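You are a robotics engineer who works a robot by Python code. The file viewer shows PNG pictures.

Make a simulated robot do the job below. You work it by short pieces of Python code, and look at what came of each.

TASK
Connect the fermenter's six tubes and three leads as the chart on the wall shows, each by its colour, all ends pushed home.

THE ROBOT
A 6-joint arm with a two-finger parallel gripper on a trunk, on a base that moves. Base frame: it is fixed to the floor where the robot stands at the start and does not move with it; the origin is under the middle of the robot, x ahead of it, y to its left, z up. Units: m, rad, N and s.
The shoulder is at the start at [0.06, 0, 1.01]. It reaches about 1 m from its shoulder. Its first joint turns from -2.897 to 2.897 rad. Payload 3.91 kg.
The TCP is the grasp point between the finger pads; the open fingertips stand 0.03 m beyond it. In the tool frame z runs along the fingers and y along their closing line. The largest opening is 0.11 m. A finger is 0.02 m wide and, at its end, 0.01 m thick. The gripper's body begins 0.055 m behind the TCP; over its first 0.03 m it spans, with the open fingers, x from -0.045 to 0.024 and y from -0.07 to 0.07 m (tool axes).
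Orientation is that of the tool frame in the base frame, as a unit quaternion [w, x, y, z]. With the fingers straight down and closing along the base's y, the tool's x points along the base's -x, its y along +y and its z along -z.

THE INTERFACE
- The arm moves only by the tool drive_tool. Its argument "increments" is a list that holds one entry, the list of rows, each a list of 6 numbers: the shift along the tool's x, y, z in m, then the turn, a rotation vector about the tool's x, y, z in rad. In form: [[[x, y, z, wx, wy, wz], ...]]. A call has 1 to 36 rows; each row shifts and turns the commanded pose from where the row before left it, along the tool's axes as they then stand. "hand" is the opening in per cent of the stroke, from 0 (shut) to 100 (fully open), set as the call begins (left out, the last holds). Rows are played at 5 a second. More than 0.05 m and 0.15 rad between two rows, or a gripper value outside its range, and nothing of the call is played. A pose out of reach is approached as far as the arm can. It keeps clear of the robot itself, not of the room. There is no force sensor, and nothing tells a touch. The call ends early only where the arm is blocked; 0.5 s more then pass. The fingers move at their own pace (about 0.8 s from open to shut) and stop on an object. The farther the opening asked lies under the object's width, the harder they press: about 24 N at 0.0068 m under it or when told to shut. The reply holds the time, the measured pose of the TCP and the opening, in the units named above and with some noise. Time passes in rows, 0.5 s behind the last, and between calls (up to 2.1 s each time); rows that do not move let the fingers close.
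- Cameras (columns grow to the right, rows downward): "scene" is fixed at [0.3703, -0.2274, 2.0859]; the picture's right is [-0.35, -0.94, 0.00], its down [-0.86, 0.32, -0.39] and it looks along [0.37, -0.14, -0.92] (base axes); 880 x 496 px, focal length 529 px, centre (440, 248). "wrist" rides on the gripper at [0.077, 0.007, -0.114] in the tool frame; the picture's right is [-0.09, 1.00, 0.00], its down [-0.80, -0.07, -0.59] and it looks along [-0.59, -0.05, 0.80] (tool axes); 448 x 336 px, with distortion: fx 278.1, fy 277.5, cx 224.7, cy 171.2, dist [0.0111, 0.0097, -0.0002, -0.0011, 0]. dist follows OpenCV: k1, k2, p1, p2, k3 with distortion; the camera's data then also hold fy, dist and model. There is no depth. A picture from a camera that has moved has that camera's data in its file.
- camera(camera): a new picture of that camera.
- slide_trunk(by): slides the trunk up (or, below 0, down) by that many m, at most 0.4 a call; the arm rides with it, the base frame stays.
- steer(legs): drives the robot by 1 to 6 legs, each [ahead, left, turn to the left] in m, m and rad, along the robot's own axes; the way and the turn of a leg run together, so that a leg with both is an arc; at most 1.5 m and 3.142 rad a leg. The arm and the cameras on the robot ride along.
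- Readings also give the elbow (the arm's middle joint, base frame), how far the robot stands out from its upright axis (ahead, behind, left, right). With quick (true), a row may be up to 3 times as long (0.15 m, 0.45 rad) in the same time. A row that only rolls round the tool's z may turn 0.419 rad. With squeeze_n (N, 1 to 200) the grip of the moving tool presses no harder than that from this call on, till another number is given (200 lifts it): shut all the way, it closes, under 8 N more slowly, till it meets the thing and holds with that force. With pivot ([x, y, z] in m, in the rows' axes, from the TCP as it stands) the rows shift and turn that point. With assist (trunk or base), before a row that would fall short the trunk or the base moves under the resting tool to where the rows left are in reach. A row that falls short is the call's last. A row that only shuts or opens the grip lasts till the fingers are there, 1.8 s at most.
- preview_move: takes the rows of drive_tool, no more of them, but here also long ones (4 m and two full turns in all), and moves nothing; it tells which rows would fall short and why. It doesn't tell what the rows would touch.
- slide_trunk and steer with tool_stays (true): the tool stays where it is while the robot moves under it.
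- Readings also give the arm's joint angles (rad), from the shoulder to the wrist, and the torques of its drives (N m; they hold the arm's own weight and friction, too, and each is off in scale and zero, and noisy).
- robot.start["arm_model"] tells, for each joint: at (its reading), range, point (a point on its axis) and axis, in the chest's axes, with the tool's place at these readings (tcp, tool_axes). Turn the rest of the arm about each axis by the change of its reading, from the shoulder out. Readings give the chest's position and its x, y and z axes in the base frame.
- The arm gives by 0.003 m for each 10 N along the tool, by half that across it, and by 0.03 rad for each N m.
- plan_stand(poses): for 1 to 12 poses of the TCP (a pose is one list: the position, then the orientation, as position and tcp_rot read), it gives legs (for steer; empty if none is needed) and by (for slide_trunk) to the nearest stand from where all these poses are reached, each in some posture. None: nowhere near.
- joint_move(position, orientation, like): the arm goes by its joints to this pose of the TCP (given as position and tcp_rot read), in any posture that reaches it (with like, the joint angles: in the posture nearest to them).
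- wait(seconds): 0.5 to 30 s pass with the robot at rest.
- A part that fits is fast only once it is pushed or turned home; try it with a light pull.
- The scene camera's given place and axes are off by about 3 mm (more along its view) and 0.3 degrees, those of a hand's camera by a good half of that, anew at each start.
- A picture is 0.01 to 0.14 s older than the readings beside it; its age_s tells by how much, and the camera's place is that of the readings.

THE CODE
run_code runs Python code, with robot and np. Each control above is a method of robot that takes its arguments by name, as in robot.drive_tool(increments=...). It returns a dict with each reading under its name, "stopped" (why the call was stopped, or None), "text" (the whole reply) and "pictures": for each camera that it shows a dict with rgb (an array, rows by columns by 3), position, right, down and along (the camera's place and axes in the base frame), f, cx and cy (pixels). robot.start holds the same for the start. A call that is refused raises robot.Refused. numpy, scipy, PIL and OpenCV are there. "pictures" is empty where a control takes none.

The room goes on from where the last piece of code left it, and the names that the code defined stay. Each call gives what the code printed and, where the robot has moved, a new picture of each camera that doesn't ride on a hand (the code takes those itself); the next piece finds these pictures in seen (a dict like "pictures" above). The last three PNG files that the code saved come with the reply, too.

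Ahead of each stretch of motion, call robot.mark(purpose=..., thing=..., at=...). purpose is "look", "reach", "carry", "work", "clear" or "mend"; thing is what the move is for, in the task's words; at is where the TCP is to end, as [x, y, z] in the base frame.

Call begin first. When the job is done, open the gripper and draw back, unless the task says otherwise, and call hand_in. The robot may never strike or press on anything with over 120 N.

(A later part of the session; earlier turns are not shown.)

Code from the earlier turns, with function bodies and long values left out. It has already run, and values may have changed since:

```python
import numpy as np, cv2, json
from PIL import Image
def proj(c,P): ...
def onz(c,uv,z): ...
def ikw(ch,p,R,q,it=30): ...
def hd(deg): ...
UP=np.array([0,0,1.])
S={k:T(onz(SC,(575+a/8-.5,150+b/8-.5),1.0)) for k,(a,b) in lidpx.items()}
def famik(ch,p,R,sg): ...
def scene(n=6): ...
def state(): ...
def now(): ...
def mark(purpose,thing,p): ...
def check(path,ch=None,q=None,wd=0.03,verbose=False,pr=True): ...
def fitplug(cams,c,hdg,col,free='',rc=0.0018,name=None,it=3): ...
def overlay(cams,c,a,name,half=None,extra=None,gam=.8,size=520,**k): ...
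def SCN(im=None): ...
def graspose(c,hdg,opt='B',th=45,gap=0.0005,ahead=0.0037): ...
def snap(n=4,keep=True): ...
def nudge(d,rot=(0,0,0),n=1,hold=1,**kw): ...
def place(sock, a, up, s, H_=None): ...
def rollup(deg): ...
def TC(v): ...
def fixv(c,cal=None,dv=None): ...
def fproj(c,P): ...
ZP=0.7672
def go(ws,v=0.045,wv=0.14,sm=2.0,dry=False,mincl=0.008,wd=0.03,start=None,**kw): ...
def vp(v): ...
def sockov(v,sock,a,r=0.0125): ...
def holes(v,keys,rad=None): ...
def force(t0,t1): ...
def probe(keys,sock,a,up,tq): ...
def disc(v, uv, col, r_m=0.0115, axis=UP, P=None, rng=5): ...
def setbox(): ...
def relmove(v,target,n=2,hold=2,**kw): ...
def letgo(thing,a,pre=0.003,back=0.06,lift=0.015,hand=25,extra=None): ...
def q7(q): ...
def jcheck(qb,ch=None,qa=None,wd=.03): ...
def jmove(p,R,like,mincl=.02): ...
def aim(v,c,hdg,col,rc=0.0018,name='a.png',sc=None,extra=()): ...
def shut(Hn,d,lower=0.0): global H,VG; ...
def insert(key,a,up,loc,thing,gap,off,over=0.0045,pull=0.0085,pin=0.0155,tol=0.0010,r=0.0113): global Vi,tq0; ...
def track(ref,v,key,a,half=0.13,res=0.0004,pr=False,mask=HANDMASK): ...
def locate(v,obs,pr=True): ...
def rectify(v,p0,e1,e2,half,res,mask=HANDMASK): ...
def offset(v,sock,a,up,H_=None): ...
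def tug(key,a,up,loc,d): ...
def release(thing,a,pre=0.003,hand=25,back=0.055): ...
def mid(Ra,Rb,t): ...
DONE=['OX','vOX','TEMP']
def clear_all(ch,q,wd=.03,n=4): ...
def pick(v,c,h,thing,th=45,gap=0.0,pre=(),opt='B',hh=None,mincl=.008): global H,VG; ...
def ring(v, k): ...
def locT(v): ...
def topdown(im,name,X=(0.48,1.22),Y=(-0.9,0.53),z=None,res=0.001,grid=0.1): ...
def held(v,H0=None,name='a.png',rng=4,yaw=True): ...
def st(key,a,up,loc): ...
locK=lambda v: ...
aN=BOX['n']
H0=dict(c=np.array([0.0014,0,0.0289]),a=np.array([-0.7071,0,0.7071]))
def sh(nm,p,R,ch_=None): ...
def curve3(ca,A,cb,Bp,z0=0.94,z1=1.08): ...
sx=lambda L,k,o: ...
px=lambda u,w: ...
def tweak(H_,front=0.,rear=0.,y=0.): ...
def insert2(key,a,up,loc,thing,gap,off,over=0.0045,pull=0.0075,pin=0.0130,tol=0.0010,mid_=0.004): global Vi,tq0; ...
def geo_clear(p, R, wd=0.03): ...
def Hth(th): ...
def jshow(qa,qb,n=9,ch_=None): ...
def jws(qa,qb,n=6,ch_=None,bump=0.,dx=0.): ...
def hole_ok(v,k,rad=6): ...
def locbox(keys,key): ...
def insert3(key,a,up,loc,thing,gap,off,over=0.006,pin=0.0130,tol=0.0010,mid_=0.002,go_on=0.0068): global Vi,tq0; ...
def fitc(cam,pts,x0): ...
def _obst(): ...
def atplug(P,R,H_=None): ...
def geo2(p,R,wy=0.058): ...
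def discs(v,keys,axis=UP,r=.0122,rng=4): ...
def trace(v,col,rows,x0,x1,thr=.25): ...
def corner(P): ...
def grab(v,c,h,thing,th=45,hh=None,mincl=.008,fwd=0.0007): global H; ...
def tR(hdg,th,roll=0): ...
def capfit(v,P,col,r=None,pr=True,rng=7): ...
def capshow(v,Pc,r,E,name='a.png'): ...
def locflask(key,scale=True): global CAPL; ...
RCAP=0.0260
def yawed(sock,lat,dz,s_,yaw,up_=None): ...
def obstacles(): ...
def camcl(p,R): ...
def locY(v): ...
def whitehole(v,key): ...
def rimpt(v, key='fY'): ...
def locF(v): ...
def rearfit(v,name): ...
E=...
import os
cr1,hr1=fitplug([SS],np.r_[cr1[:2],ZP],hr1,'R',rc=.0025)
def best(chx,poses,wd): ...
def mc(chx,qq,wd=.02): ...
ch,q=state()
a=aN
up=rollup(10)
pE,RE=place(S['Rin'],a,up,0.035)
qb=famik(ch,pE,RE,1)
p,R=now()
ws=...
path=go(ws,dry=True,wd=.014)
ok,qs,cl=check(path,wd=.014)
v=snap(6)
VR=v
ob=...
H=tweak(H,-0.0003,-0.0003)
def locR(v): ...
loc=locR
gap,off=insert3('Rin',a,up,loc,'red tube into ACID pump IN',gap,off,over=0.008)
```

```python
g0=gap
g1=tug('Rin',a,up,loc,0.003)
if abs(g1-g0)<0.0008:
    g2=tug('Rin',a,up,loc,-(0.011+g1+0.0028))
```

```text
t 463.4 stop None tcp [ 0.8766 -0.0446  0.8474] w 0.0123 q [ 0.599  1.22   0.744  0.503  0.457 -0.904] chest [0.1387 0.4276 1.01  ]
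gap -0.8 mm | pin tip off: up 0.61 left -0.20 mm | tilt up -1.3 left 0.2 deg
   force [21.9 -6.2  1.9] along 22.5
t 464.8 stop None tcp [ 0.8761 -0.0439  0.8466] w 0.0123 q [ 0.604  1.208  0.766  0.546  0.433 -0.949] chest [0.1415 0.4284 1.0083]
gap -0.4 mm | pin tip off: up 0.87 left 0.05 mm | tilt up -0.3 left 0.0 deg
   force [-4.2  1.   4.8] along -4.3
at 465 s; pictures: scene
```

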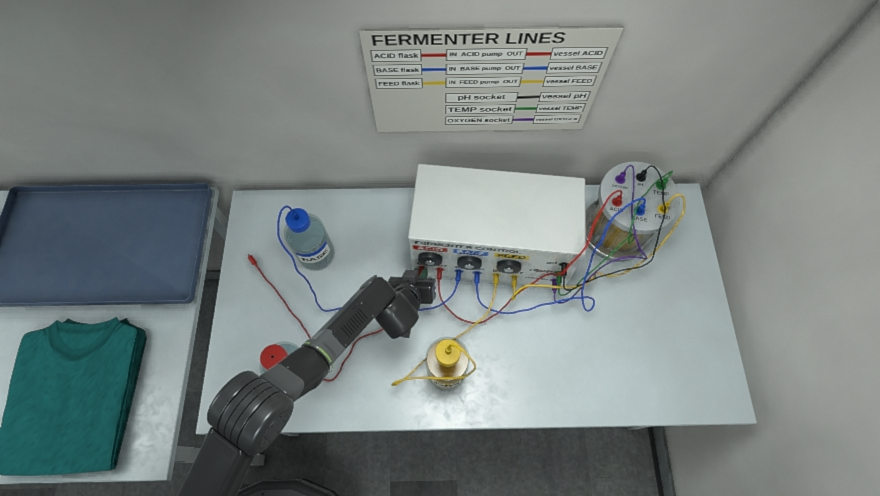

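```python
DONE.append('Rin');OB=obstacles()
p_,R_=now();ch,q=state()
for bk,lf in ((0.04,0.005),(0.05,0.0),(0.06,0.015)):
    qq=ikw(ch,p_-bk*R_[:,2]-a*lf,R_,q)[0];print(bk,lf,clear_all(ch,qq,.025,n=3))
letgo('red tube at ACID pump IN',a,pre=0.0025,back=0.045,lift=0.003,hand=20)
v=snap(6);VP3=v;Image.fromarray(np.clip(v['rgb'],0,255).astype(np.uint8)).resize((1120,840),Image.BICUBIC).save('b.png')
scR2=scene(8);topdown(scR2,'a.png',z=0.77);SS=SCN(scR2)
cr1,hr1=fitplug([SS],np.r_[cr1[:2],ZP],hr1,'R',rc=.0025)
```

```text
0.04 0.005 [(0.021, 'fing/pumpR'), (0.032, 'fing/plug_Rin'), (0.039, 'fing/box')]
0.05 0.0 [(0.021, 'fing/pumpR'), (0.038, 'fing/plug_Rin'), (0.041, 'fing/box')]
0.06 0.015 [(0.038, 'body/fY'), (0.04, 'fing/pumpR'), (0.042, 'cam/fY')]
t 466.2 stop None tcp [ 0.8781 -0.0444  0.8492] w 0.0224 q [ 0.602  1.211  0.759  0.538  0.438 -0.939] chest [0.1406 0.4292 1.0096]
rows 4 ok True minJ6 0.42 dq [0.01 0.04 0.06 0.03 0.01 0.03] clear (0.024, 'body/pumpR', 0) with fingers (0.009, 'fing/box', 0) end [ 0.62  1.1   0.9   0.6   0.42 -1.02]
t 467.5 stop None tcp [ 0.8402 -0.0343  0.8769] w 0.0224 q [ 0.625  1.096  0.909  0.607  0.419 -1.026] chest [0.1405 0.4291 1.0096]
  err mm [-2.1 -0.2 -1.3] mrad [ 1.6 -0.6 -0.8]
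plug [0.9617 0.4037 0.7672] hdg 37.6 r,L [0.0065 0.025 ] pitch 0.0 rms 0.101
at 468 s; pictures: scene, b.png, a.png
```

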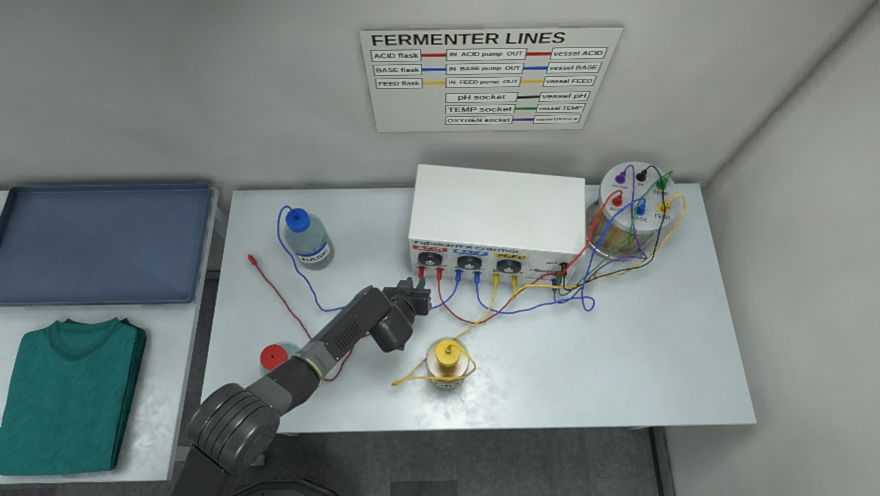

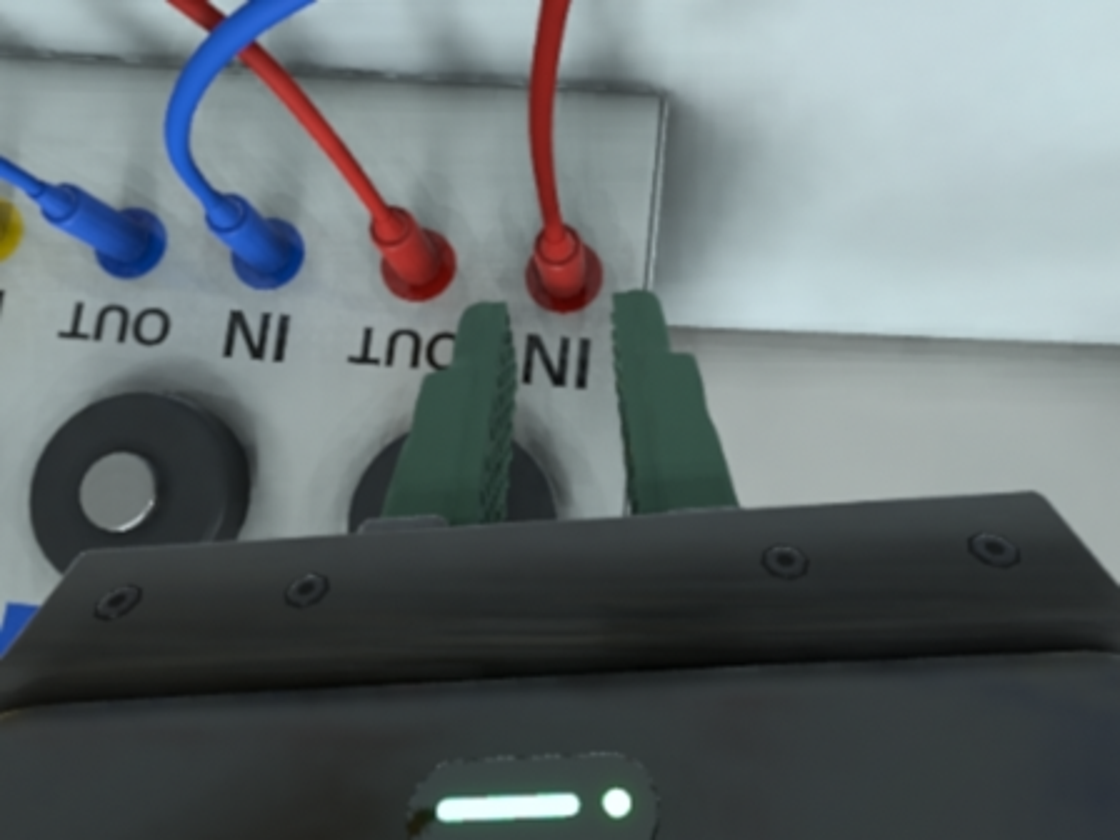

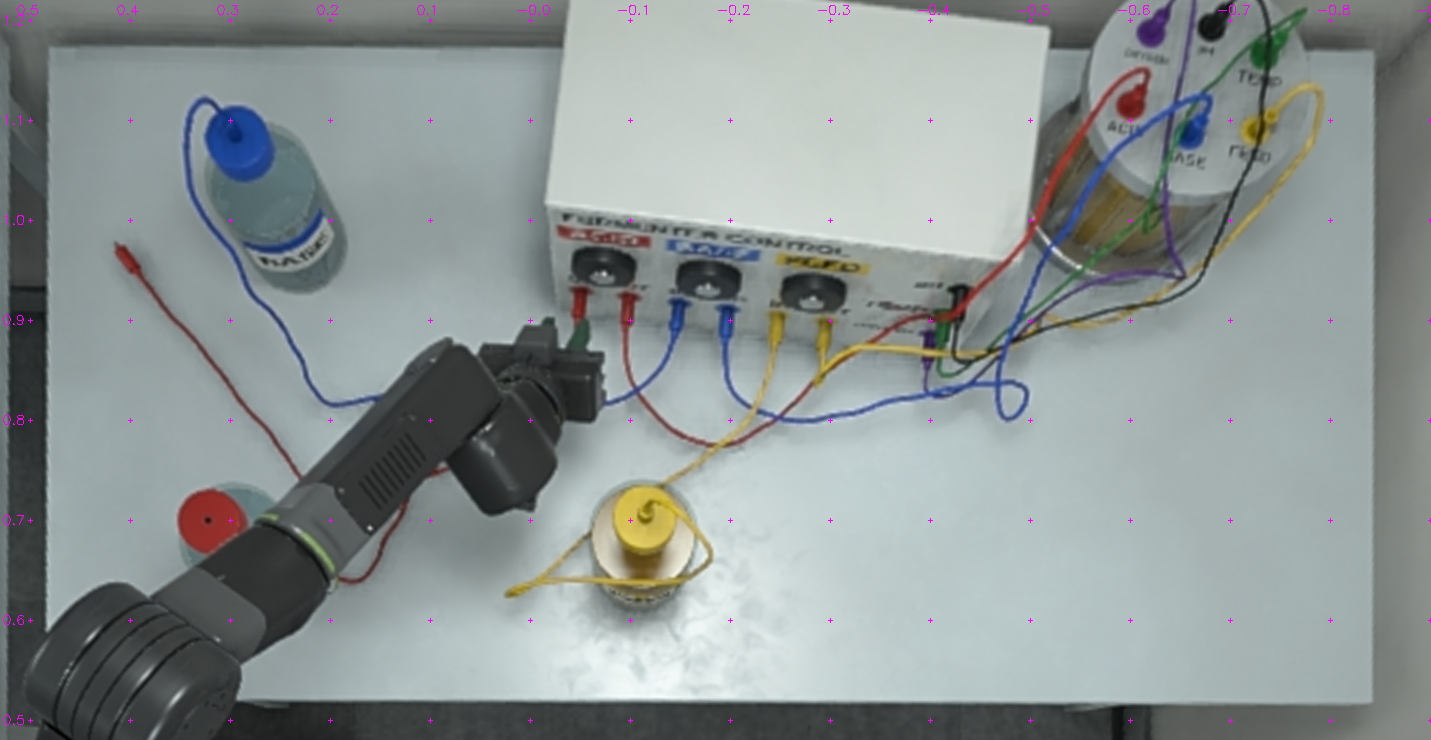

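```python
hh=34;pg,Rg=graspose(cr1,hh,'B',45,gap=0);ph=pg-0.04*Rg[:,2]+0.03*UP
ch,q=state();qq=famik(ch,pg,Rg,1);print(qq,clear_all(ch,qq,.03))
ws=[atplug((0.848,0.025,0.94),tR(-4,40,8),H0),atplug((0.845,0.13,1.005),tR(2,37,5),H0),atplug((0.85,0.25,1.015),tR(12,37,2),H0),atplug((0.878,0.345,0.975),tR(22,39,0),H0),atplug((0.918,0.382,0.885),tR(30,43,0),H0),(ph,Rg,0.03)]
path=go(ws,dry=True,wd=.03);ok,qs,cl=check(path,wd=.03)
for (pp,RR),qq in zip(path,qs): print((pp+RR@H0['c']).round(3),qq.round(2),clear_all(ch,qq,.03,n=2))
if ok and cl>0.02:
    mark('reach','red tube, free plug',ph)
    r=go(ws,wd=.03,hold=2,hand=27)
    v=snap(6);c,h=aim(v,cr1,hr1,'R',rc=.0025,sc=scR2);print(c,h)
    Image.fromarray(np.clip(v['rgb'],0,255).astype(np.uint8)).resize((896,672),Image.BICUBIC).save('b.png')
```

```text
[ 0.134   1.2007  0.922   0.9643  0.6026 -1.4282] [(0.001, 'fing/table'), (0.036, 'cam/table'), (0.042, 'body/fB'), (0.049, 'body/table')]
rows 17 ok True minJ6 0.42 dq [0.05 0.08 0.04 0.11 0.06 0.14] clear (0.042, 'body/fB', 16) with fingers (0.024, 'fing/pumpR', 0) end [ 0.16  1.07  1.02  0.93  0.64 -1.4 ]
rows 17 ok True minJ6 0.42 dq [0.05 0.08 0.04 0.11 0.06 0.14] clear (0.042, 'body/fB', 16) with fingers (0.024, 'fing/pumpR', 0) end [ 0.16  1.07  1.02  0.93  0.64 -1.4 ]
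[ 0.859 -0.04   0.856] [ 0.62  1.1   0.91  0.61  0.42 -1.03] [(0.022, 'fing/pumpR'), (0.037, 'fing/plug_Rin')]
[ 0.858 -0.033  0.864] [ 0.62  1.08  0.93  0.58  0.43 -1.  ] [(0.024, 'fing/pumpR'), (0.042, 'fing/plug_Rin')]
[ 0.855 -0.014  0.89 ] [ 0.59  1.02  0.97  0.51  0.47 -0.92] [(0.029, 'fing/pumpR'), (0.05, 'fing/box')]
[0.85  0.013 0.923] [ 0.56  0.94  1.01  0.42  0.52 -0.82] [(0.05, 'fing/pumpR'), (0.057, 'fing/box')]
[0.848 0.045 0.951] [ 0.52  0.87  1.05  0.37  0.57 -0.76] [(0.074, 'fing/box'), (0.087, 'fing/pumpR')]
[0.846 0.082 0.975] [ 0.48  0.81  1.09  0.34  0.62 -0.71] [(0.102, 'fing/box'), (0.127, 'cam/fR')]
[0.846 0.12  0.996] [ 0.43  0.75  1.12  0.33  0.66 -0.68] [(0.114, 'cam/fR'), (0.124, 'fing/fB')]
[0.846 0.162 1.007] [ 0.38  0.71  1.15  0.34  0.69 -0.68] [(0.102, 'cam/fR'), (0.111, 'fing/fB')]
[0.848 0.206 1.011] [ 0.33  0.68  1.18  0.37  0.7  -0.7 ] [(0.091, 'cam/fR'), (0.105, 'fing/fB')]
[0.853 0.25  1.01 ] [ 0.27  0.67  1.2   0.4   0.7  -0.73] [(0.082, 'cam/fR'), (0.093, 'fing/fB')]
[0.862 0.29  0.998] [ 0.22  0.68  1.21  0.45  0.69 -0.78] [(0.069, 'cam/fR'), (0.084, 'fing/fB')]
[0.874 0.328 0.979] [ 0.18  0.72  1.21  0.52  0.67 -0.85] [(0.058, 'cam/fR'), (0.084, 'fing/fB')]
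[0.889 0.354 0.951] [ 0.15  0.78  1.19  0.61  0.65 -0.96] [(0.053, 'cam/fR'), (0.078, 'fing/fB')]
[0.905 0.37  0.915] [ 0.15  0.86  1.15  0.71  0.63 -1.1 ] [(0.055, 'cam/fR'), (0.077, 'fing/fB')]
[0.919 0.38  0.881] [ 0.15  0.94  1.11  0.8   0.62 -1.22] [(0.056, 'body/fB'), (0.058, 'cam/fR')]
[0.929 0.385 0.853] [ 0.15  1.    1.06  0.87  0.63 -1.32] [(0.046, 'body/fB'), (0.069, 'cam/fR')]
[0.936 0.387 0.833] [ 0.16  1.05  1.03  0.92  0.64 -1.38] [(0.044, 'body/fB'), (0.066, 'fing/table')]
[0.938 0.388 0.826] [ 0.16  1.07  1.02  0.93  0.64 -1.4 ] [(0.042, 'body/fB'), (0.059, 'fing/table')]
rows 17 ok True minJ6 0.42 dq [0.05 0.08 0.04 0.11 0.06 0.14] clear (0.042, 'body/fB', 16) with fingers (0.024, 'fing/pumpR', 0) end [ 0.16  1.07  1.02  0.93  0.64 -1.4 ]
t 472.1 stop None tcp [0.9238 0.3754 0.8454] w 0.0293 q [ 0.161  1.073  1.016  0.925  0.635 -1.398] chest [0.141  0.4284 1.0107]
  err mm [ 1.8 -2.  -2.4] mrad [-5.9  3.6 -5.5]
plug [0.9617 0.4037 0.7672] hdg 37.6 r,L [0.0065 0.025 ] pitch 0.0 rms 0.101
plug [0.963  0.4046 0.7672] hdg 36.7 r,L [0.0065 0.025 ] pitch 0.0 rms 0.116
locate [-0.1 -0.1 -0.2 -0.1  0.1  0. ] n 1 rms px 0.00
[0.9625 0.4043 0.7672] 36.96837665668729
at 472 s; pictures: scene, a.png, b.png
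```

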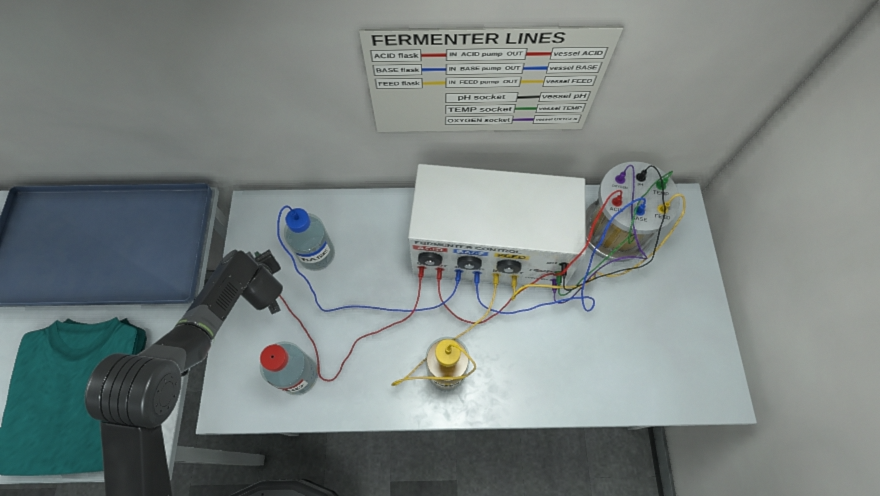

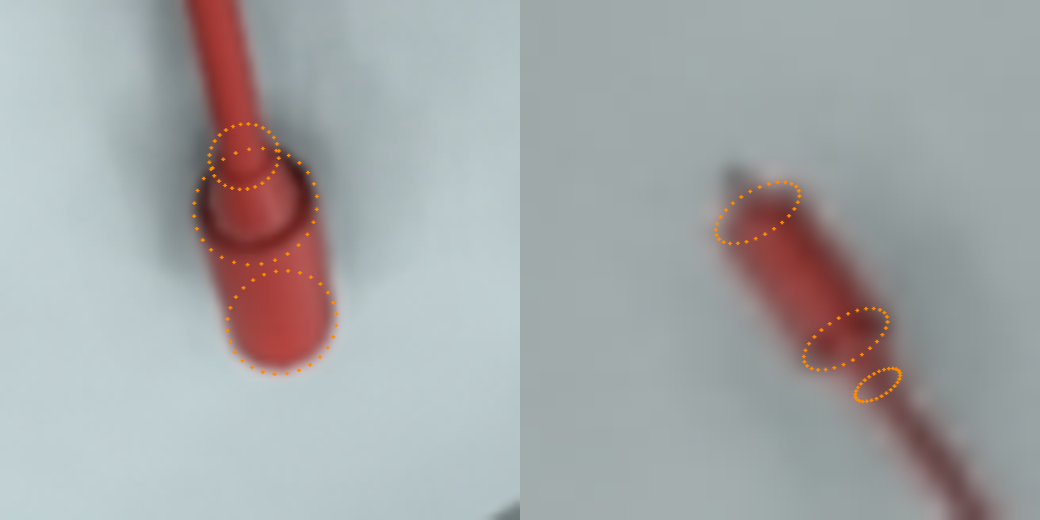

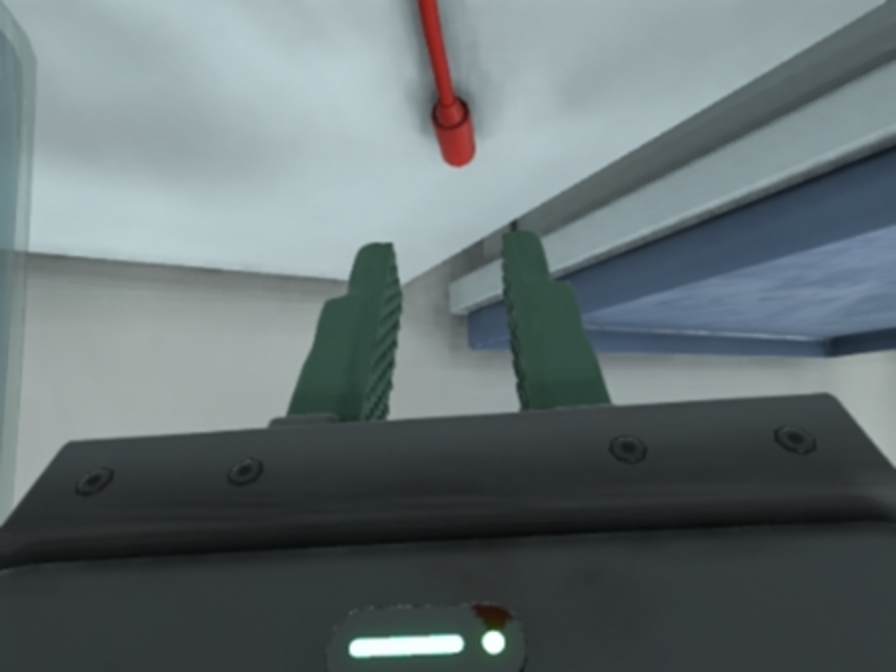

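```python
Hn,d,e=grab(v,c,h,'red tube, free plug',th=45,hh=h,fwd=0)
print(H)
ch,q=state();a=-UP;up=hd(85);S['fR'][2]=0.980;pE,RE=place(S['fR'],a,up,0.042);qb=famik(ch,pE,RE,1);print(qb)
p,R=now();J=jws(q,qb,8)
ws=[(p+UP*0.025-hd(h)*0.012,R,0.025),
    atplug((0.915,0.405,0.88),J[0][1]),
    atplug((0.845,0.39,0.98),J[2][1]),
    atplug((0.765,0.35,1.05),J[4][1]),
    atplug((0.685,0.285,1.068),J[6][1]),
    (pE,RE,0.03)]
path=go(ws,dry=True,wd=.014);ok,qs,cl=check(path,wd=.014)
for (pp,RR),qq in zip(path,qs): a_=RR@H['a'];print((pp+RR@H['c']).round(3),'hdg %.0f pitch %.0f'%(np.degrees(np.arctan2(a_[1],a_[0])),np.degrees(np.arcsin(np.clip(a_[2],-1,1)))),qq.round(2),clear_all(ch,qq,.014,n=2))
```

```text
rows 6 ok True minJ6 0.64 dq [0.   0.04 0.04 0.01 0.01 0.03] clear (0.036, 'cam/table', 5) with fingers (0.001, 'fing/table', 5) end [ 0.14  1.21  0.9   0.96  0.65 -1.46]
t 473.8 stop None tcp [0.947  0.3943 0.7904] w 0.0293 q [ 0.143  1.21   0.899  0.976  0.653 -1.477] chest [0.1412 0.4284 1.0107]
  err mm [-0.4  2.   1.6] mrad [ 3.7 -8.3  5. ]
front, rear off (mm) [[0.35, -0.47, -2.61], [0.24, -0.32, -2.19]]
d [ 0.0003 -0.0004 -0.0024] axial 0.9
t 474.3 stop None tcp [0.9472 0.3948 0.7872] w 0.0295 q [ 0.143  1.213  0.897  0.979  0.653 -1.482] chest [0.141  0.4284 1.0107]
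t 475.7 stop None tcp [0.947  0.3949 0.7872] w 0.0122 q [ 0.141  1.213  0.895  0.97   0.654 -1.475] chest [0.1407 0.4285 1.0107]
front shift up 0.51 y -0.03 | rear up 0.87 y -0.16 mm
held {'c': array([ 0.0011, -0.0001,  0.0287]), 'a': array([-0.6969,  0.0031,  0.7172])} angle to z -44.2
axial after 0.7
{'c': array([ 0.0008, -0.0001,  0.0291]), 'a': array([-0.6969,  0.0031,  0.7172])}
[-0.0704  0.5237  1.647  -0.8096  1.2541 -1.0233]
rows 17 ok True minJ6 0.65 dq [0.02 0.08 0.12 0.14 0.12 0.08] clear (0.039, 'cam/table', 0) with fingers (0.005, 'fing/table', 0) end [-0.07  0.52  1.65 -0.81  1.25 -1.02]
rows 17 ok True minJ6 0.65 dq [0.02 0.08 0.12 0.14 0.12 0.08] clear (0.039, 'cam/table', 0) with fingers (0.005, 'fing/table', 0) end [-0.07  0.52  1.65 -0.81  1.25 -1.02]
[0.963 0.406 0.767] hdg 37 pitch -1 [ 0.14  1.21  0.9   0.97  0.65 -1.48] [(0.002, 'fing/table'), (0.036, 'cam/table')]
[0.96  0.405 0.772] hdg 37 pitch -1 [ 0.14  1.2   0.91  0.97  0.65 -1.47] [(0.005, 'fing/table'), (0.039, 'body/fB')]
[0.953 0.402 0.792] hdg 38 pitch -1 [ 0.15  1.16  0.94  0.93  0.67 -1.45] [(0.025, 'fing/table'), (0.041, 'body/fB')]
[0.938 0.402 0.826] hdg 41 pitch -4 [ 0.14  1.08  0.97  0.83  0.72 -1.39] [(0.046, 'body/fB'), (0.059, 'fing/table')]
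[0.921 0.403 0.864] hdg 45 pitch -8 [ 0.12  1.    1.    0.7   0.8  -1.31] [(0.055, 'body/fB'), (0.082, 'cam/fR')]
[0.901 0.402 0.899] hdg 49 pitch -14 [ 0.1   0.93  1.01  0.56  0.9  -1.25] [(0.07, 'body/fB'), (0.087, 'cam/fR')]
[0.879 0.398 0.93 ] hdg 53 pitch -20 [ 0.08  0.87  1.01  0.42  1.01 -1.21] [(0.098, 'body/fB'), (0.099, 'cam/fR')]
[0.858 0.393 0.961] hdg 57 pitch -26 [ 0.06  0.82  1.    0.31  1.13 -1.19] [(0.119, 'cam/fR'), (0.12, 'body/fB')]
[0.835 0.384 0.988] hdg 61 pitch -33 [ 0.04  0.78  1.    0.2   1.24 -1.18] [(0.144, 'cam/fR'), (0.146, 'body/fB')]
[0.81  0.373 1.01 ] hdg 65 pitch -40 [ 0.02  0.73  1.02  0.08  1.32 -1.19] [(0.149, 'fing/fR'), (0.156, 'body/fR')]
[0.786 0.36  1.031] hdg 69 pitch -47 [-0.    0.69  1.05 -0.03  1.39 -1.2 ] [(0.133, 'fing/fR'), (0.164, 'body/fR')]
[0.761 0.346 1.047] hdg 72 pitch -54 [-0.02  0.65  1.1  -0.14  1.43 -1.22] [(0.116, 'fing/fR'), (0.171, 'body/fR')]
[0.737 0.327 1.056] hdg 75 pitch -61 [-0.04  0.61  1.19 -0.27  1.43 -1.22] [(0.1, 'fing/fR'), (0.173, 'body/fR')]
[0.713 0.308 1.061] hdg 78 pitch -69 [-0.05  0.57  1.28 -0.39  1.41 -1.22] [(0.09, 'fing/fR'), (0.171, 'body/fR')]
[0.69  0.289 1.063] hdg 81 pitch -76 [-0.06  0.53  1.39 -0.52  1.38 -1.19] [(0.079, 'fing/fR'), (0.16, 'body/fR')]
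[0.672 0.272 1.052] hdg 84 pitch -83 [-0.07  0.52  1.52 -0.66  1.32 -1.13] [(0.065, 'fing/fR'), (0.135, 'body/fR')]
[0.66  0.26  1.039] hdg 85 pitch -88 [-0.07  0.52  1.61 -0.77  1.27 -1.05] [(0.051, 'fing/fR'), (0.112, 'body/fR')]
[0.656 0.257 1.034] hdg 86 pitch -90 [-0.07  0.52  1.65 -0.81  1.25 -1.02] [(0.046, 'fing/fR'), (0.104, 'body/fR')]
at 476 s; pictures: scene, a.png, b.png
```

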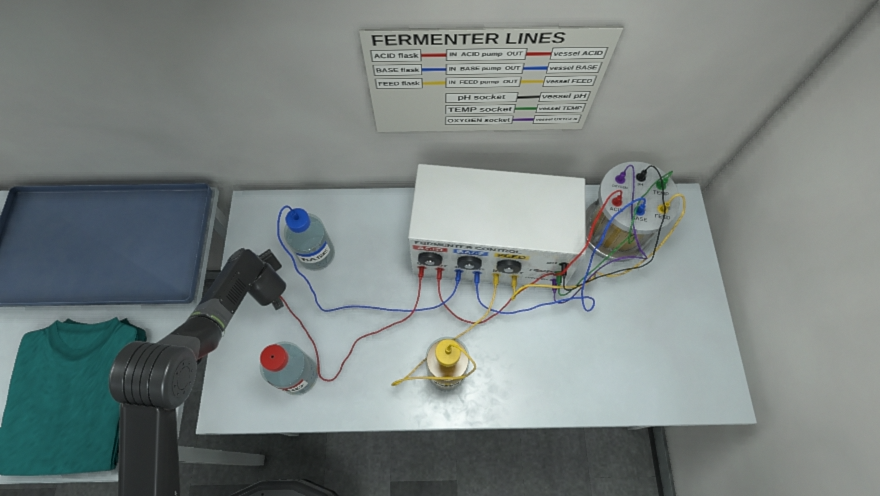

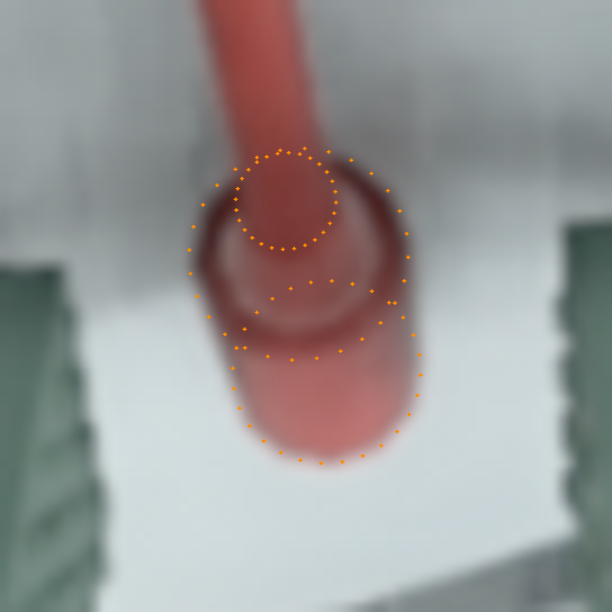

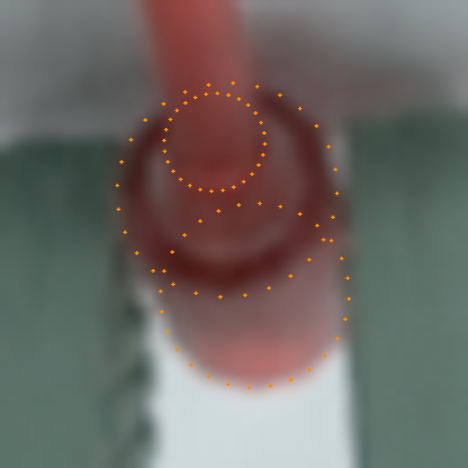

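```python
mark('carry','red tube to ACID flask',pE)
r=go(ws,wd=.014,hold=2)
v=snap(6);VR=v;Image.fromarray(np.clip(v['rgb'],0,255).astype(np.uint8)).resize((1120,840),Image.BICUBIC).save('b.png')
capshow(v,S['fR'],RCAP,E[:1],'a.png');gap,off=offset(v,S['fR'],a,up)
```

```text
rows 17 ok True minJ6 0.65 dq [0.02 0.08 0.12 0.14 0.12 0.08] clear (0.039, 'cam/table', 0) with fingers (0.005, 'fing/table', 0) end [-0.07  0.52  1.65 -0.81  1.25 -1.02]
t 479.6 stop None tcp [0.6603 0.277  1.0555] w 0.0122 q [-0.066  0.529  1.635 -0.813  1.255 -1.028] chest [0.1394 0.4296 1.0101]
  err mm [ 3.6 -0.3  0.6] mrad [-3.5 -1.7 -0.7]
gap 42.7 mm | pin tip off: up 0.51 left -3.61 mm | tilt up -0.2 left -0.1 deg
at 482 s; pictures: scene, b.png, a.png
```

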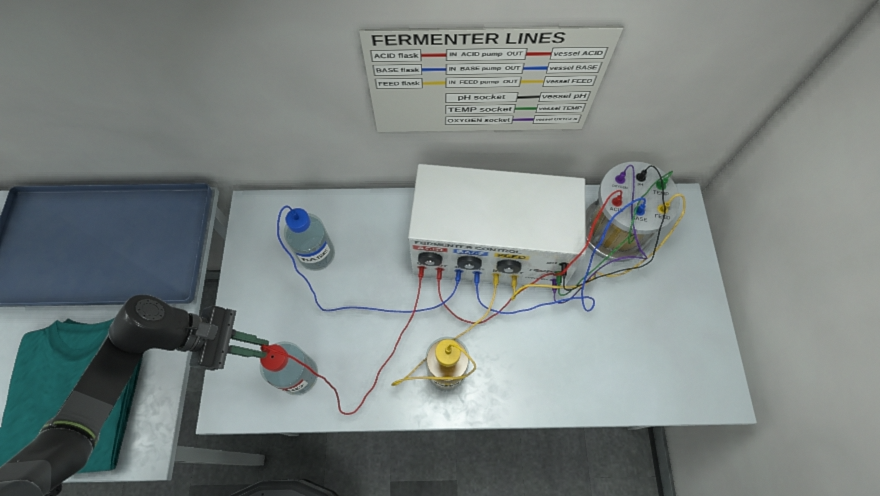

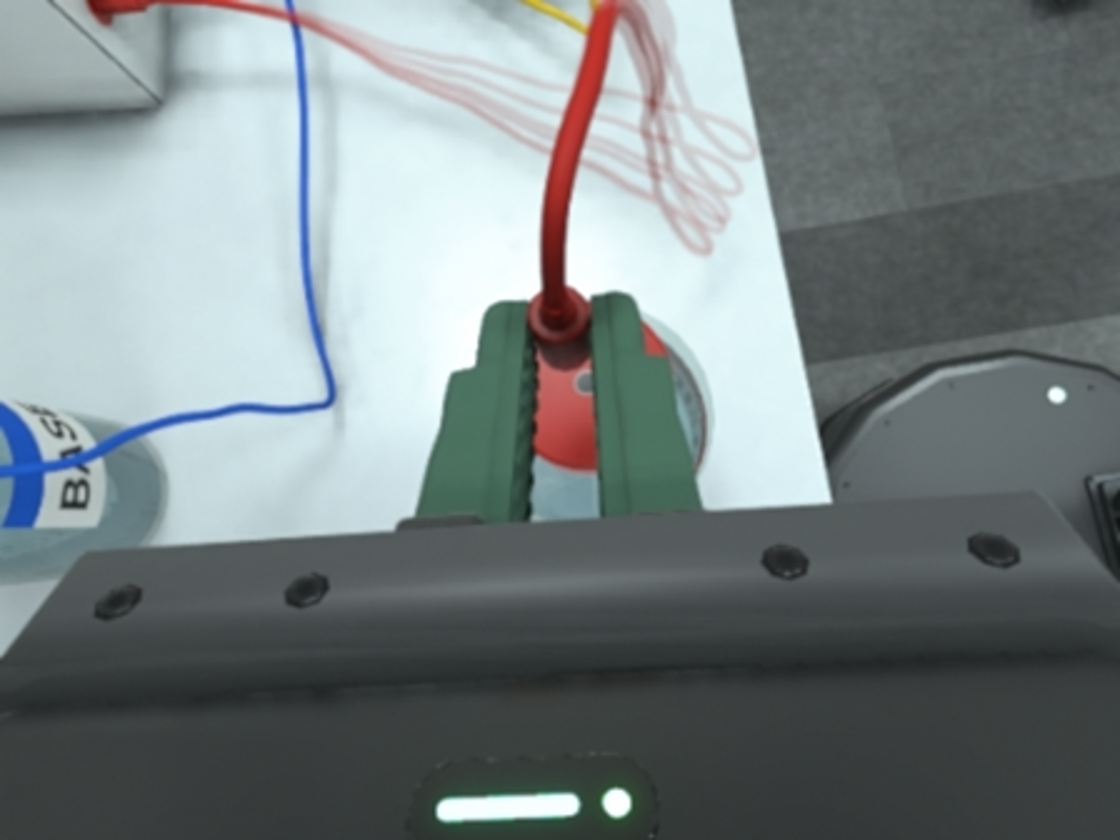

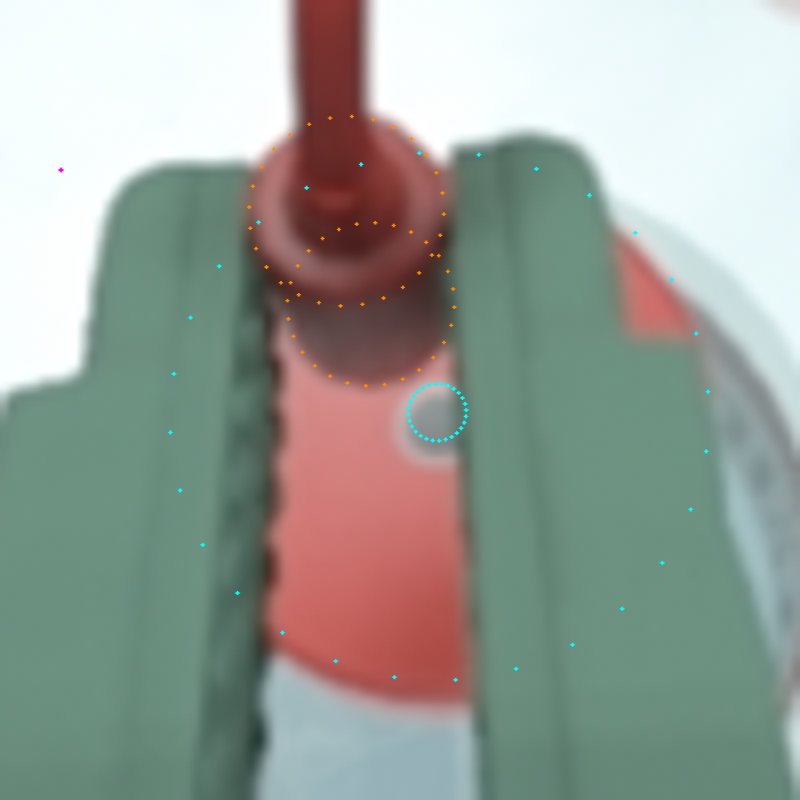

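```python
v=snap(8);VR=v
uvh=np.array([180,100])+np.array([436,424])/8-.5
S['fR']=onz(fixv(v),uvh,0.980);print(S['fR'])
capshow(v,S['fR'],RCAP,E[:1],'a.png')
H=tweak(H,-0.0001,-0.0004);gap,off=offset(v,S['fR'],a,up)
mark('work','red tube into ACID flask',place(S['fR'],a,up,0)[0])
nudge(a*(gap-0.0140)-off,n=3,hold=2);v=snap(8);gap,off=offset(v,S['fR'],a,up)
Pc,r_,E=capfit(v,S['fR'],'R');capshow(v,S['fR'],RCAP,E,'b.png')
Image.fromarray(np.concatenate([np.array(Image.open('a.png')),np.array(Image.open('b.png'))],1)).save('c.png');os.remove('a.png');os.remove('b.png')
```

```text
[0.6561 0.2576 0.98  ]
gap 42.7 mm | pin tip off: up -0.59 left -3.40 mm | tilt up 0.5 left -0.1 deg
t 482.8 stop None tcp [0.6561 0.2779 1.0255] w 0.0122 q [-0.068  0.564  1.686 -0.833  1.199 -0.962] chest [0.1394 0.4296 1.0101]
gap 13.2 mm | pin tip off: up 0.07 left 1.95 mm | tilt up 0.4 left -0.1 deg
cap [0.6554 0.2583 0.0263] n 55 inl 53
at 483 s; pictures: scene, c.png
```

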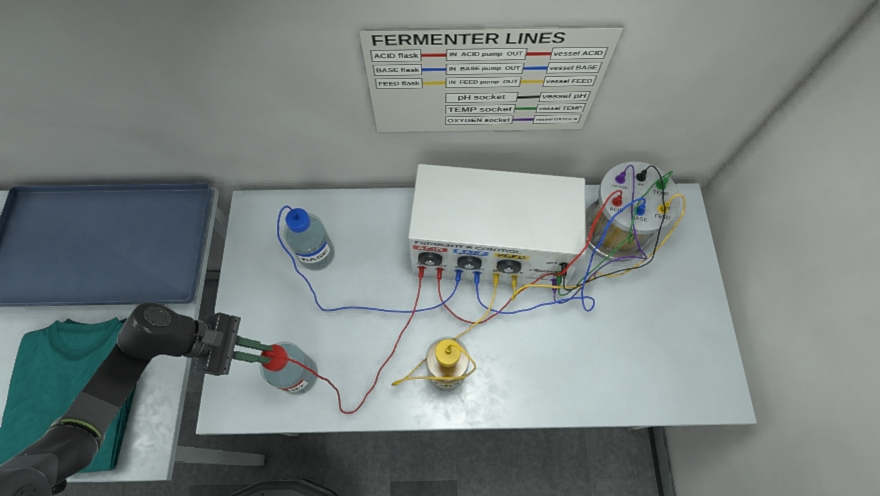

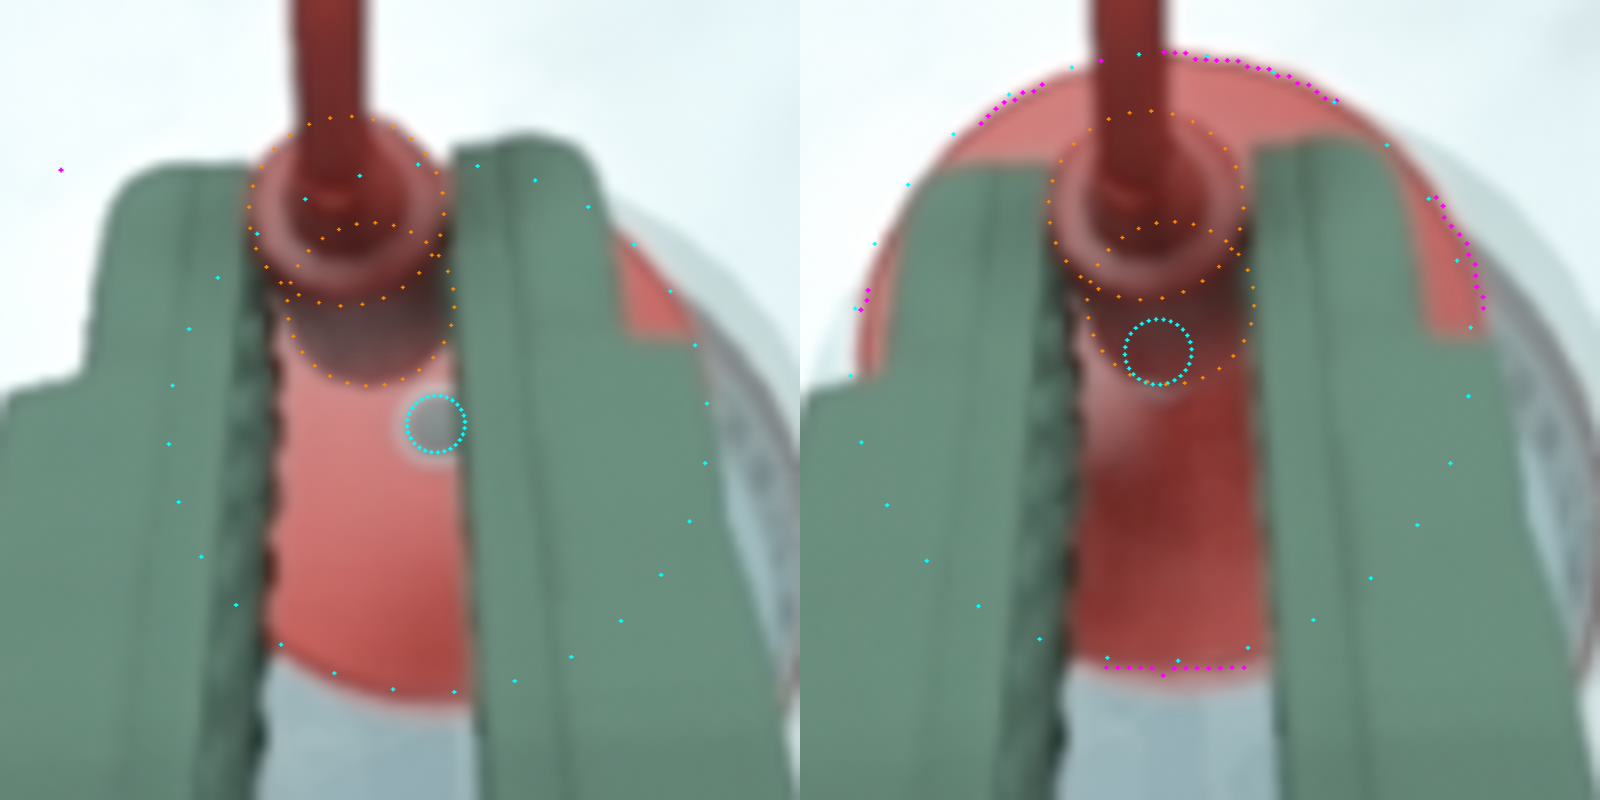

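```python
S['fR']=np.r_[(Pc-up*0.0004)[:2],0.980]
def locFR(v):
    global CAPL
    Pc,r_,E=capfit(v,S['fR'],'R');CAPL=(Pc,r_,E);cam=fixv(v);Pc=Pc-up*0.0004
    return [(S['fR']+0.0263*hd(t),proj(cam,Pc+r_*hd(t))) for t in (0,90,180,270)]
loc=locFR;gap,off=offset(v,S['fR'],a,up)
gap,off=insert3('fR',a,up,loc,'red tube into ACID flask',gap,off,over=0.012,mid_=0,go_on=0.008)
capshow(Vi[-1],*CAPL)
```

```text
gap 13.2 mm | pin tip off: up -0.14 left 1.12 mm | tilt up 0.4 left -0.1 deg
t 483.5 stop None tcp [0.655  0.2806 1.025 ] w 0.0122 q [-0.07   0.564  1.688 -0.833  1.199 -0.96 ] chest [0.1394 0.4296 1.0101]
cap [0.6544 0.2587 0.0261] n 71 inl 67
gap 13.2 mm | pin tip off: up 1.09 left 1.03 mm | tilt up 0.5 left -0.0 deg
t 484.2 stop None tcp [0.6557 0.2774 1.0258] w 0.0122 q [-0.068  0.564  1.688 -0.834  1.197 -0.962] chest [0.1394 0.4296 1.0101]
cap [0.6548 0.2582 0.0262] n 56 inl 55
gap 13.3 mm | pin tip off: up -0.08 left 0.94 mm | tilt up 0.5 left -0.1 deg
t 485.1 stop None tcp [0.6571 0.2788 1.0151] w 0.0122 q [-0.07   0.581  1.7   -0.855  1.178 -0.927] chest [0.1389 0.4297 1.0103]
cap [0.6549 0.2592 0.0261] n 92 inl 89
gap 4.6 mm | pin tip off: up -0.02 left -0.07 mm | tilt up -0.0 left -0.4 deg
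   force [ -2.3   2.  -12.5] along 12.5
t 486.2 stop None tcp [0.6571 0.2781 1.0103] w 0.0123 q [-0.073  0.595  1.707 -0.874  1.175 -0.904] chest [0.1394 0.4298 1.0095]
cap [0.6552 0.2586 0.026 ] n 103 inl 102
gap -0.3 mm | pin tip off: up 0.07 left -0.17 mm | tilt up -0.9 left -0.5 deg
   force [ -3.8   3.  -29. ] along 29.0
commanded gap -12.0
at 486 s; pictures: scene, b.png, a.png
```

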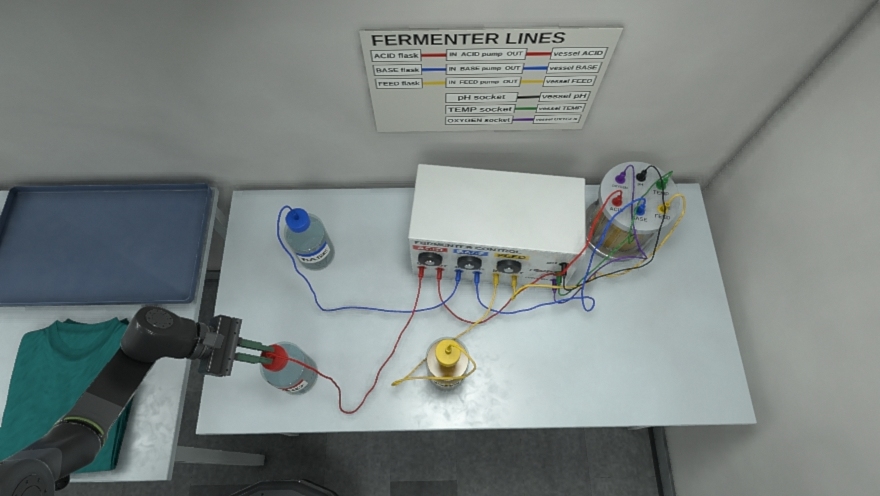

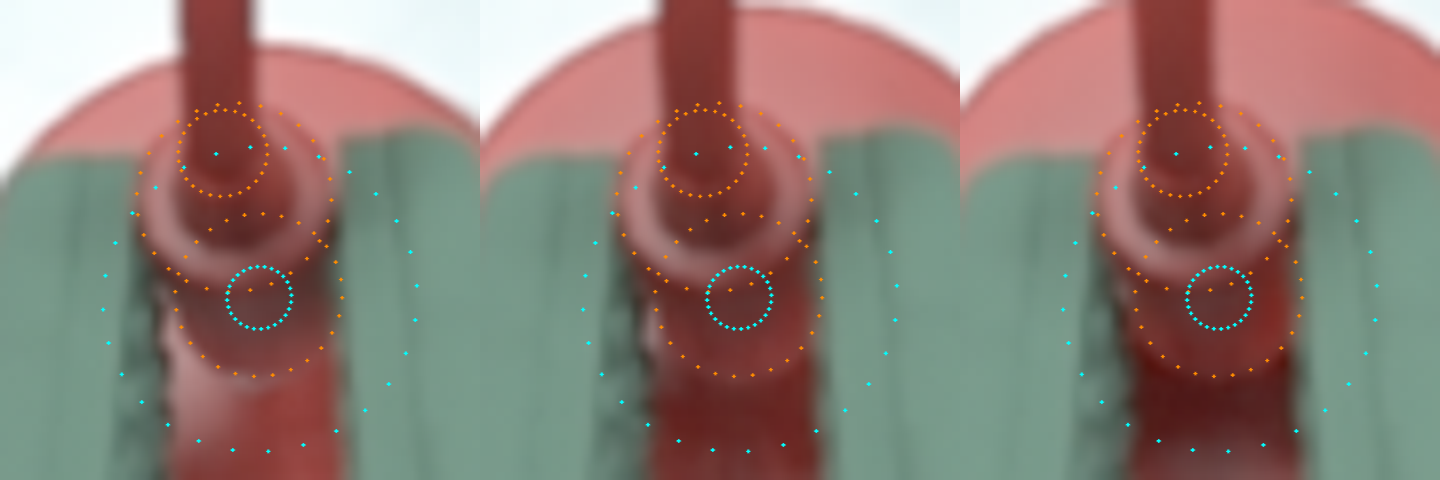

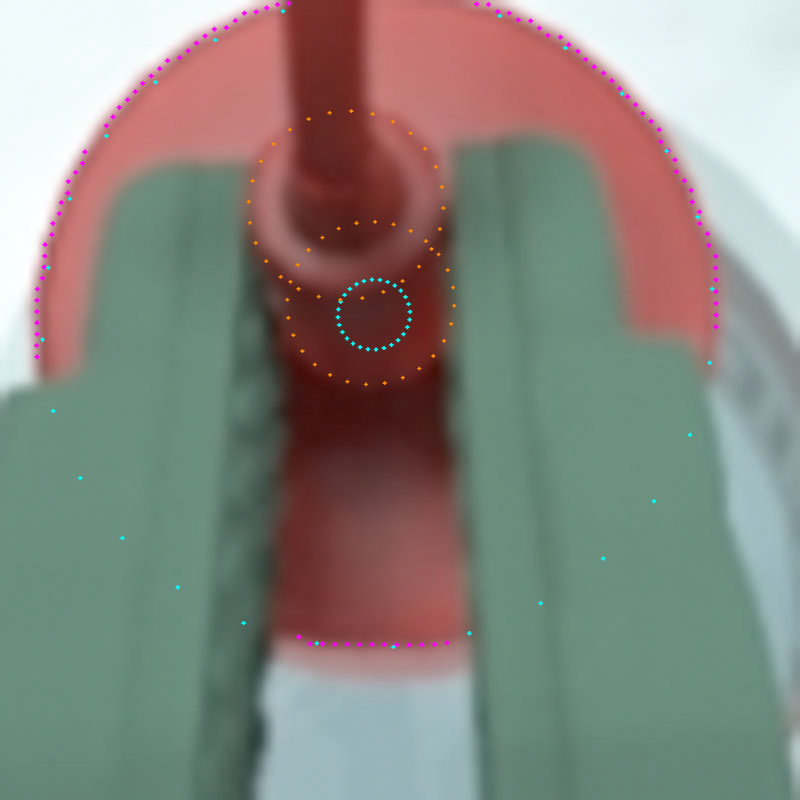

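```python
g=tug('fR',a,up,loc,-0.0116)
vT=snap(6)
capshow(Vi[-1],S['fR'],RCAP,E[:1],'a.png');capshow(vT,S['fR'],RCAP,E[:1],'b.png')
Image.fromarray(np.concatenate([np.array(Image.open('a.png')),np.array(Image.open('b.png'))],1)).save('c.png');os.remove('a.png');os.remove('b.png')
```

```text
t 487.1 stop None tcp [0.6559 0.2784 1.0119] w 0.0122 q [-0.066  0.581  1.705 -0.845  1.168 -0.932] chest [0.1407 0.4297 1.01  ]
cap [0.6544 0.2588 0.0262] n 101 inl 97
gap -0.5 mm | pin tip off: up 0.10 left -0.16 mm | tilt up 0.6 left -0.3 deg
   force [-2.3 -1.4  4.4] along -4.4
at 487 s; pictures: scene, c.png
```

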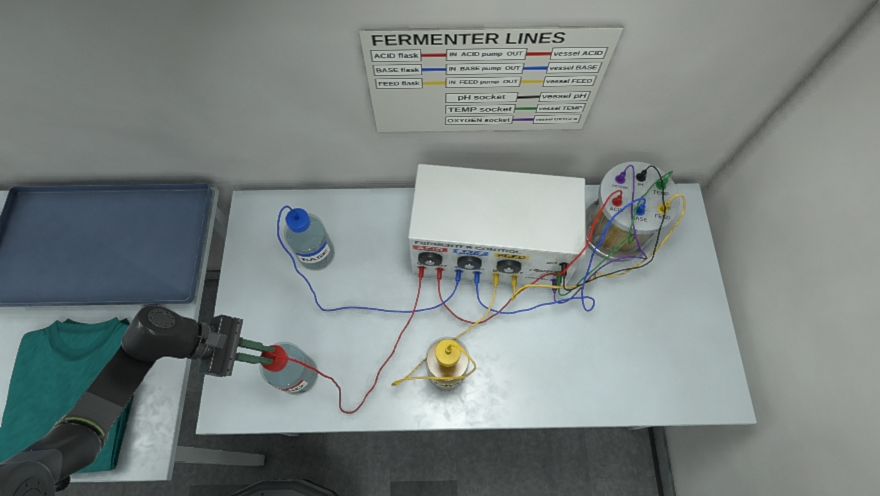

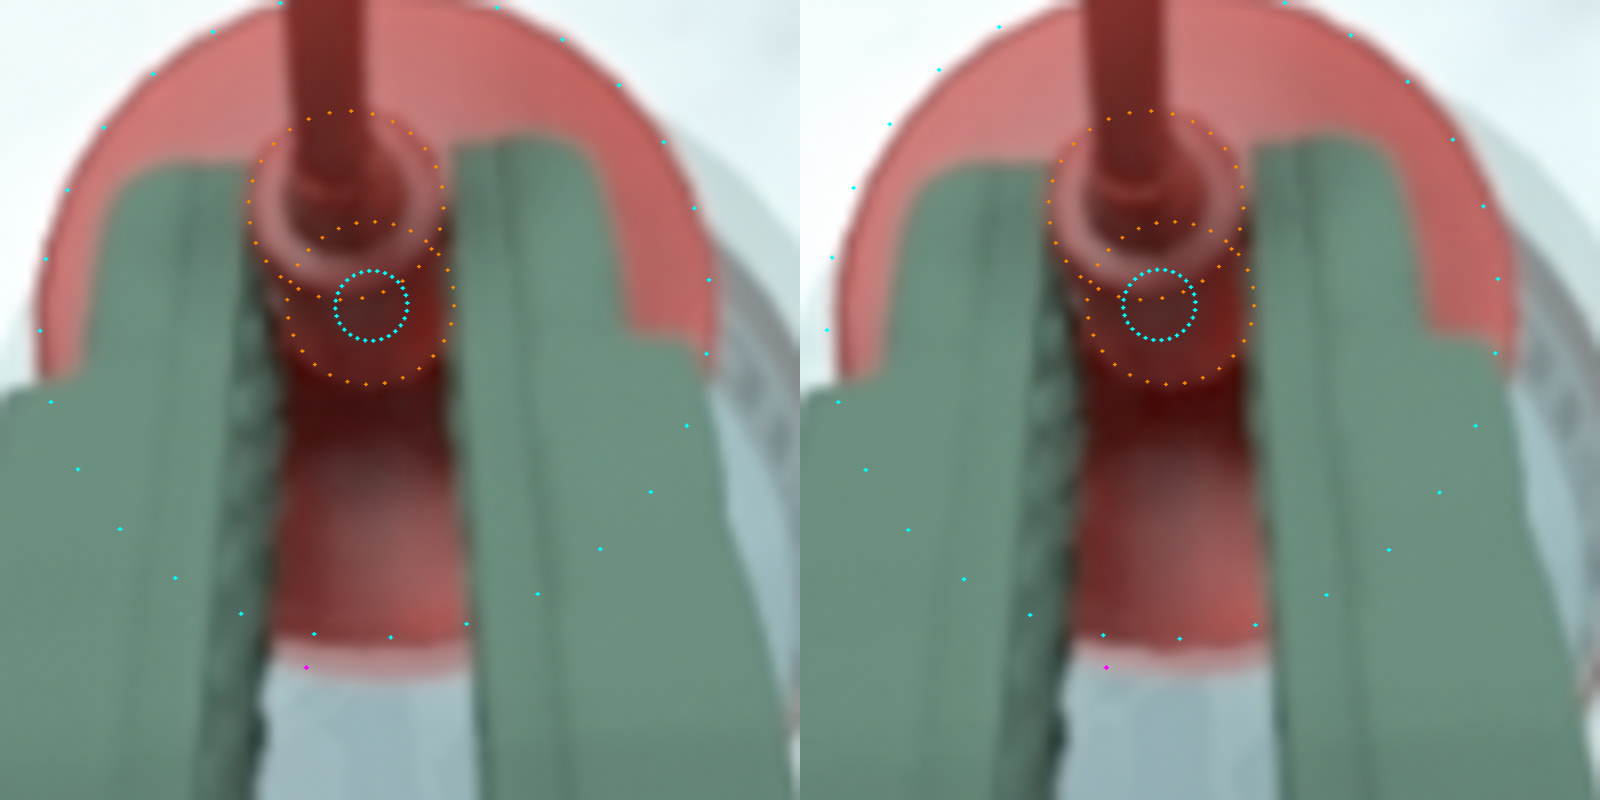

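```python
DONE.append('fR');OB=obstacles()
mark('work','red tube in ACID flask, ease the pull',now()[0]+a*0.002)
nudge(a*0.002,n=1,hold=0)
letgo('red tube at ACID flask',a,pre=0.0,back=0.09,lift=0.04,hand=45)
v=snap(6);VP4=v;Image.fromarray(np.clip(v['rgb'],0,255).astype(np.uint8)).resize((1120,840),Image.BICUBIC).save('b.png')
scF=scene(16)
Image.fromarray(np.clip(scF,0,255).astype(np.uint8)).crop((400,150,700,340)).resize((1800,1140),Image.LANCZOS).save('a.png')
Image.fromarray(np.clip(scF,0,255).astype(np.uint8)).crop((350,15,640,140)).resize((1450,625),Image.LANCZOS).save('c.png')
```

```text
t 487.6 stop None tcp [0.6552 0.2779 1.0113] w 0.0122 q [-0.065  0.583  1.703 -0.846  1.168 -0.93 ] chest [0.1405 0.43   1.0103]
t 488.6 stop None tcp [0.6558 0.2772 1.0099] w 0.0494 q [-0.066  0.588  1.702 -0.843  1.173 -0.937] chest [0.1394 0.4297 1.0087]
rows 7 ok True minJ6 1.17 dq [0.03 0.03 0.04 0.03 0.06 0.03] clear (0.068, 'body/plug_fR', 0) with fingers (0.008, 'fing/fR', 0) end [-0.21  0.47  1.52 -0.73  1.47 -1.07]
t 490.5 stop None tcp [0.6619 0.3409 1.1163] w 0.0494 q [-0.204  0.466  1.522 -0.733  1.468 -1.072] chest [0.1394 0.43   1.0087]
  err mm [0.9 0.9 1.4] mrad [ 0.3  0.3 -0.5]
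at 490 s; pictures: scene, b.png, a.png, c.png
```

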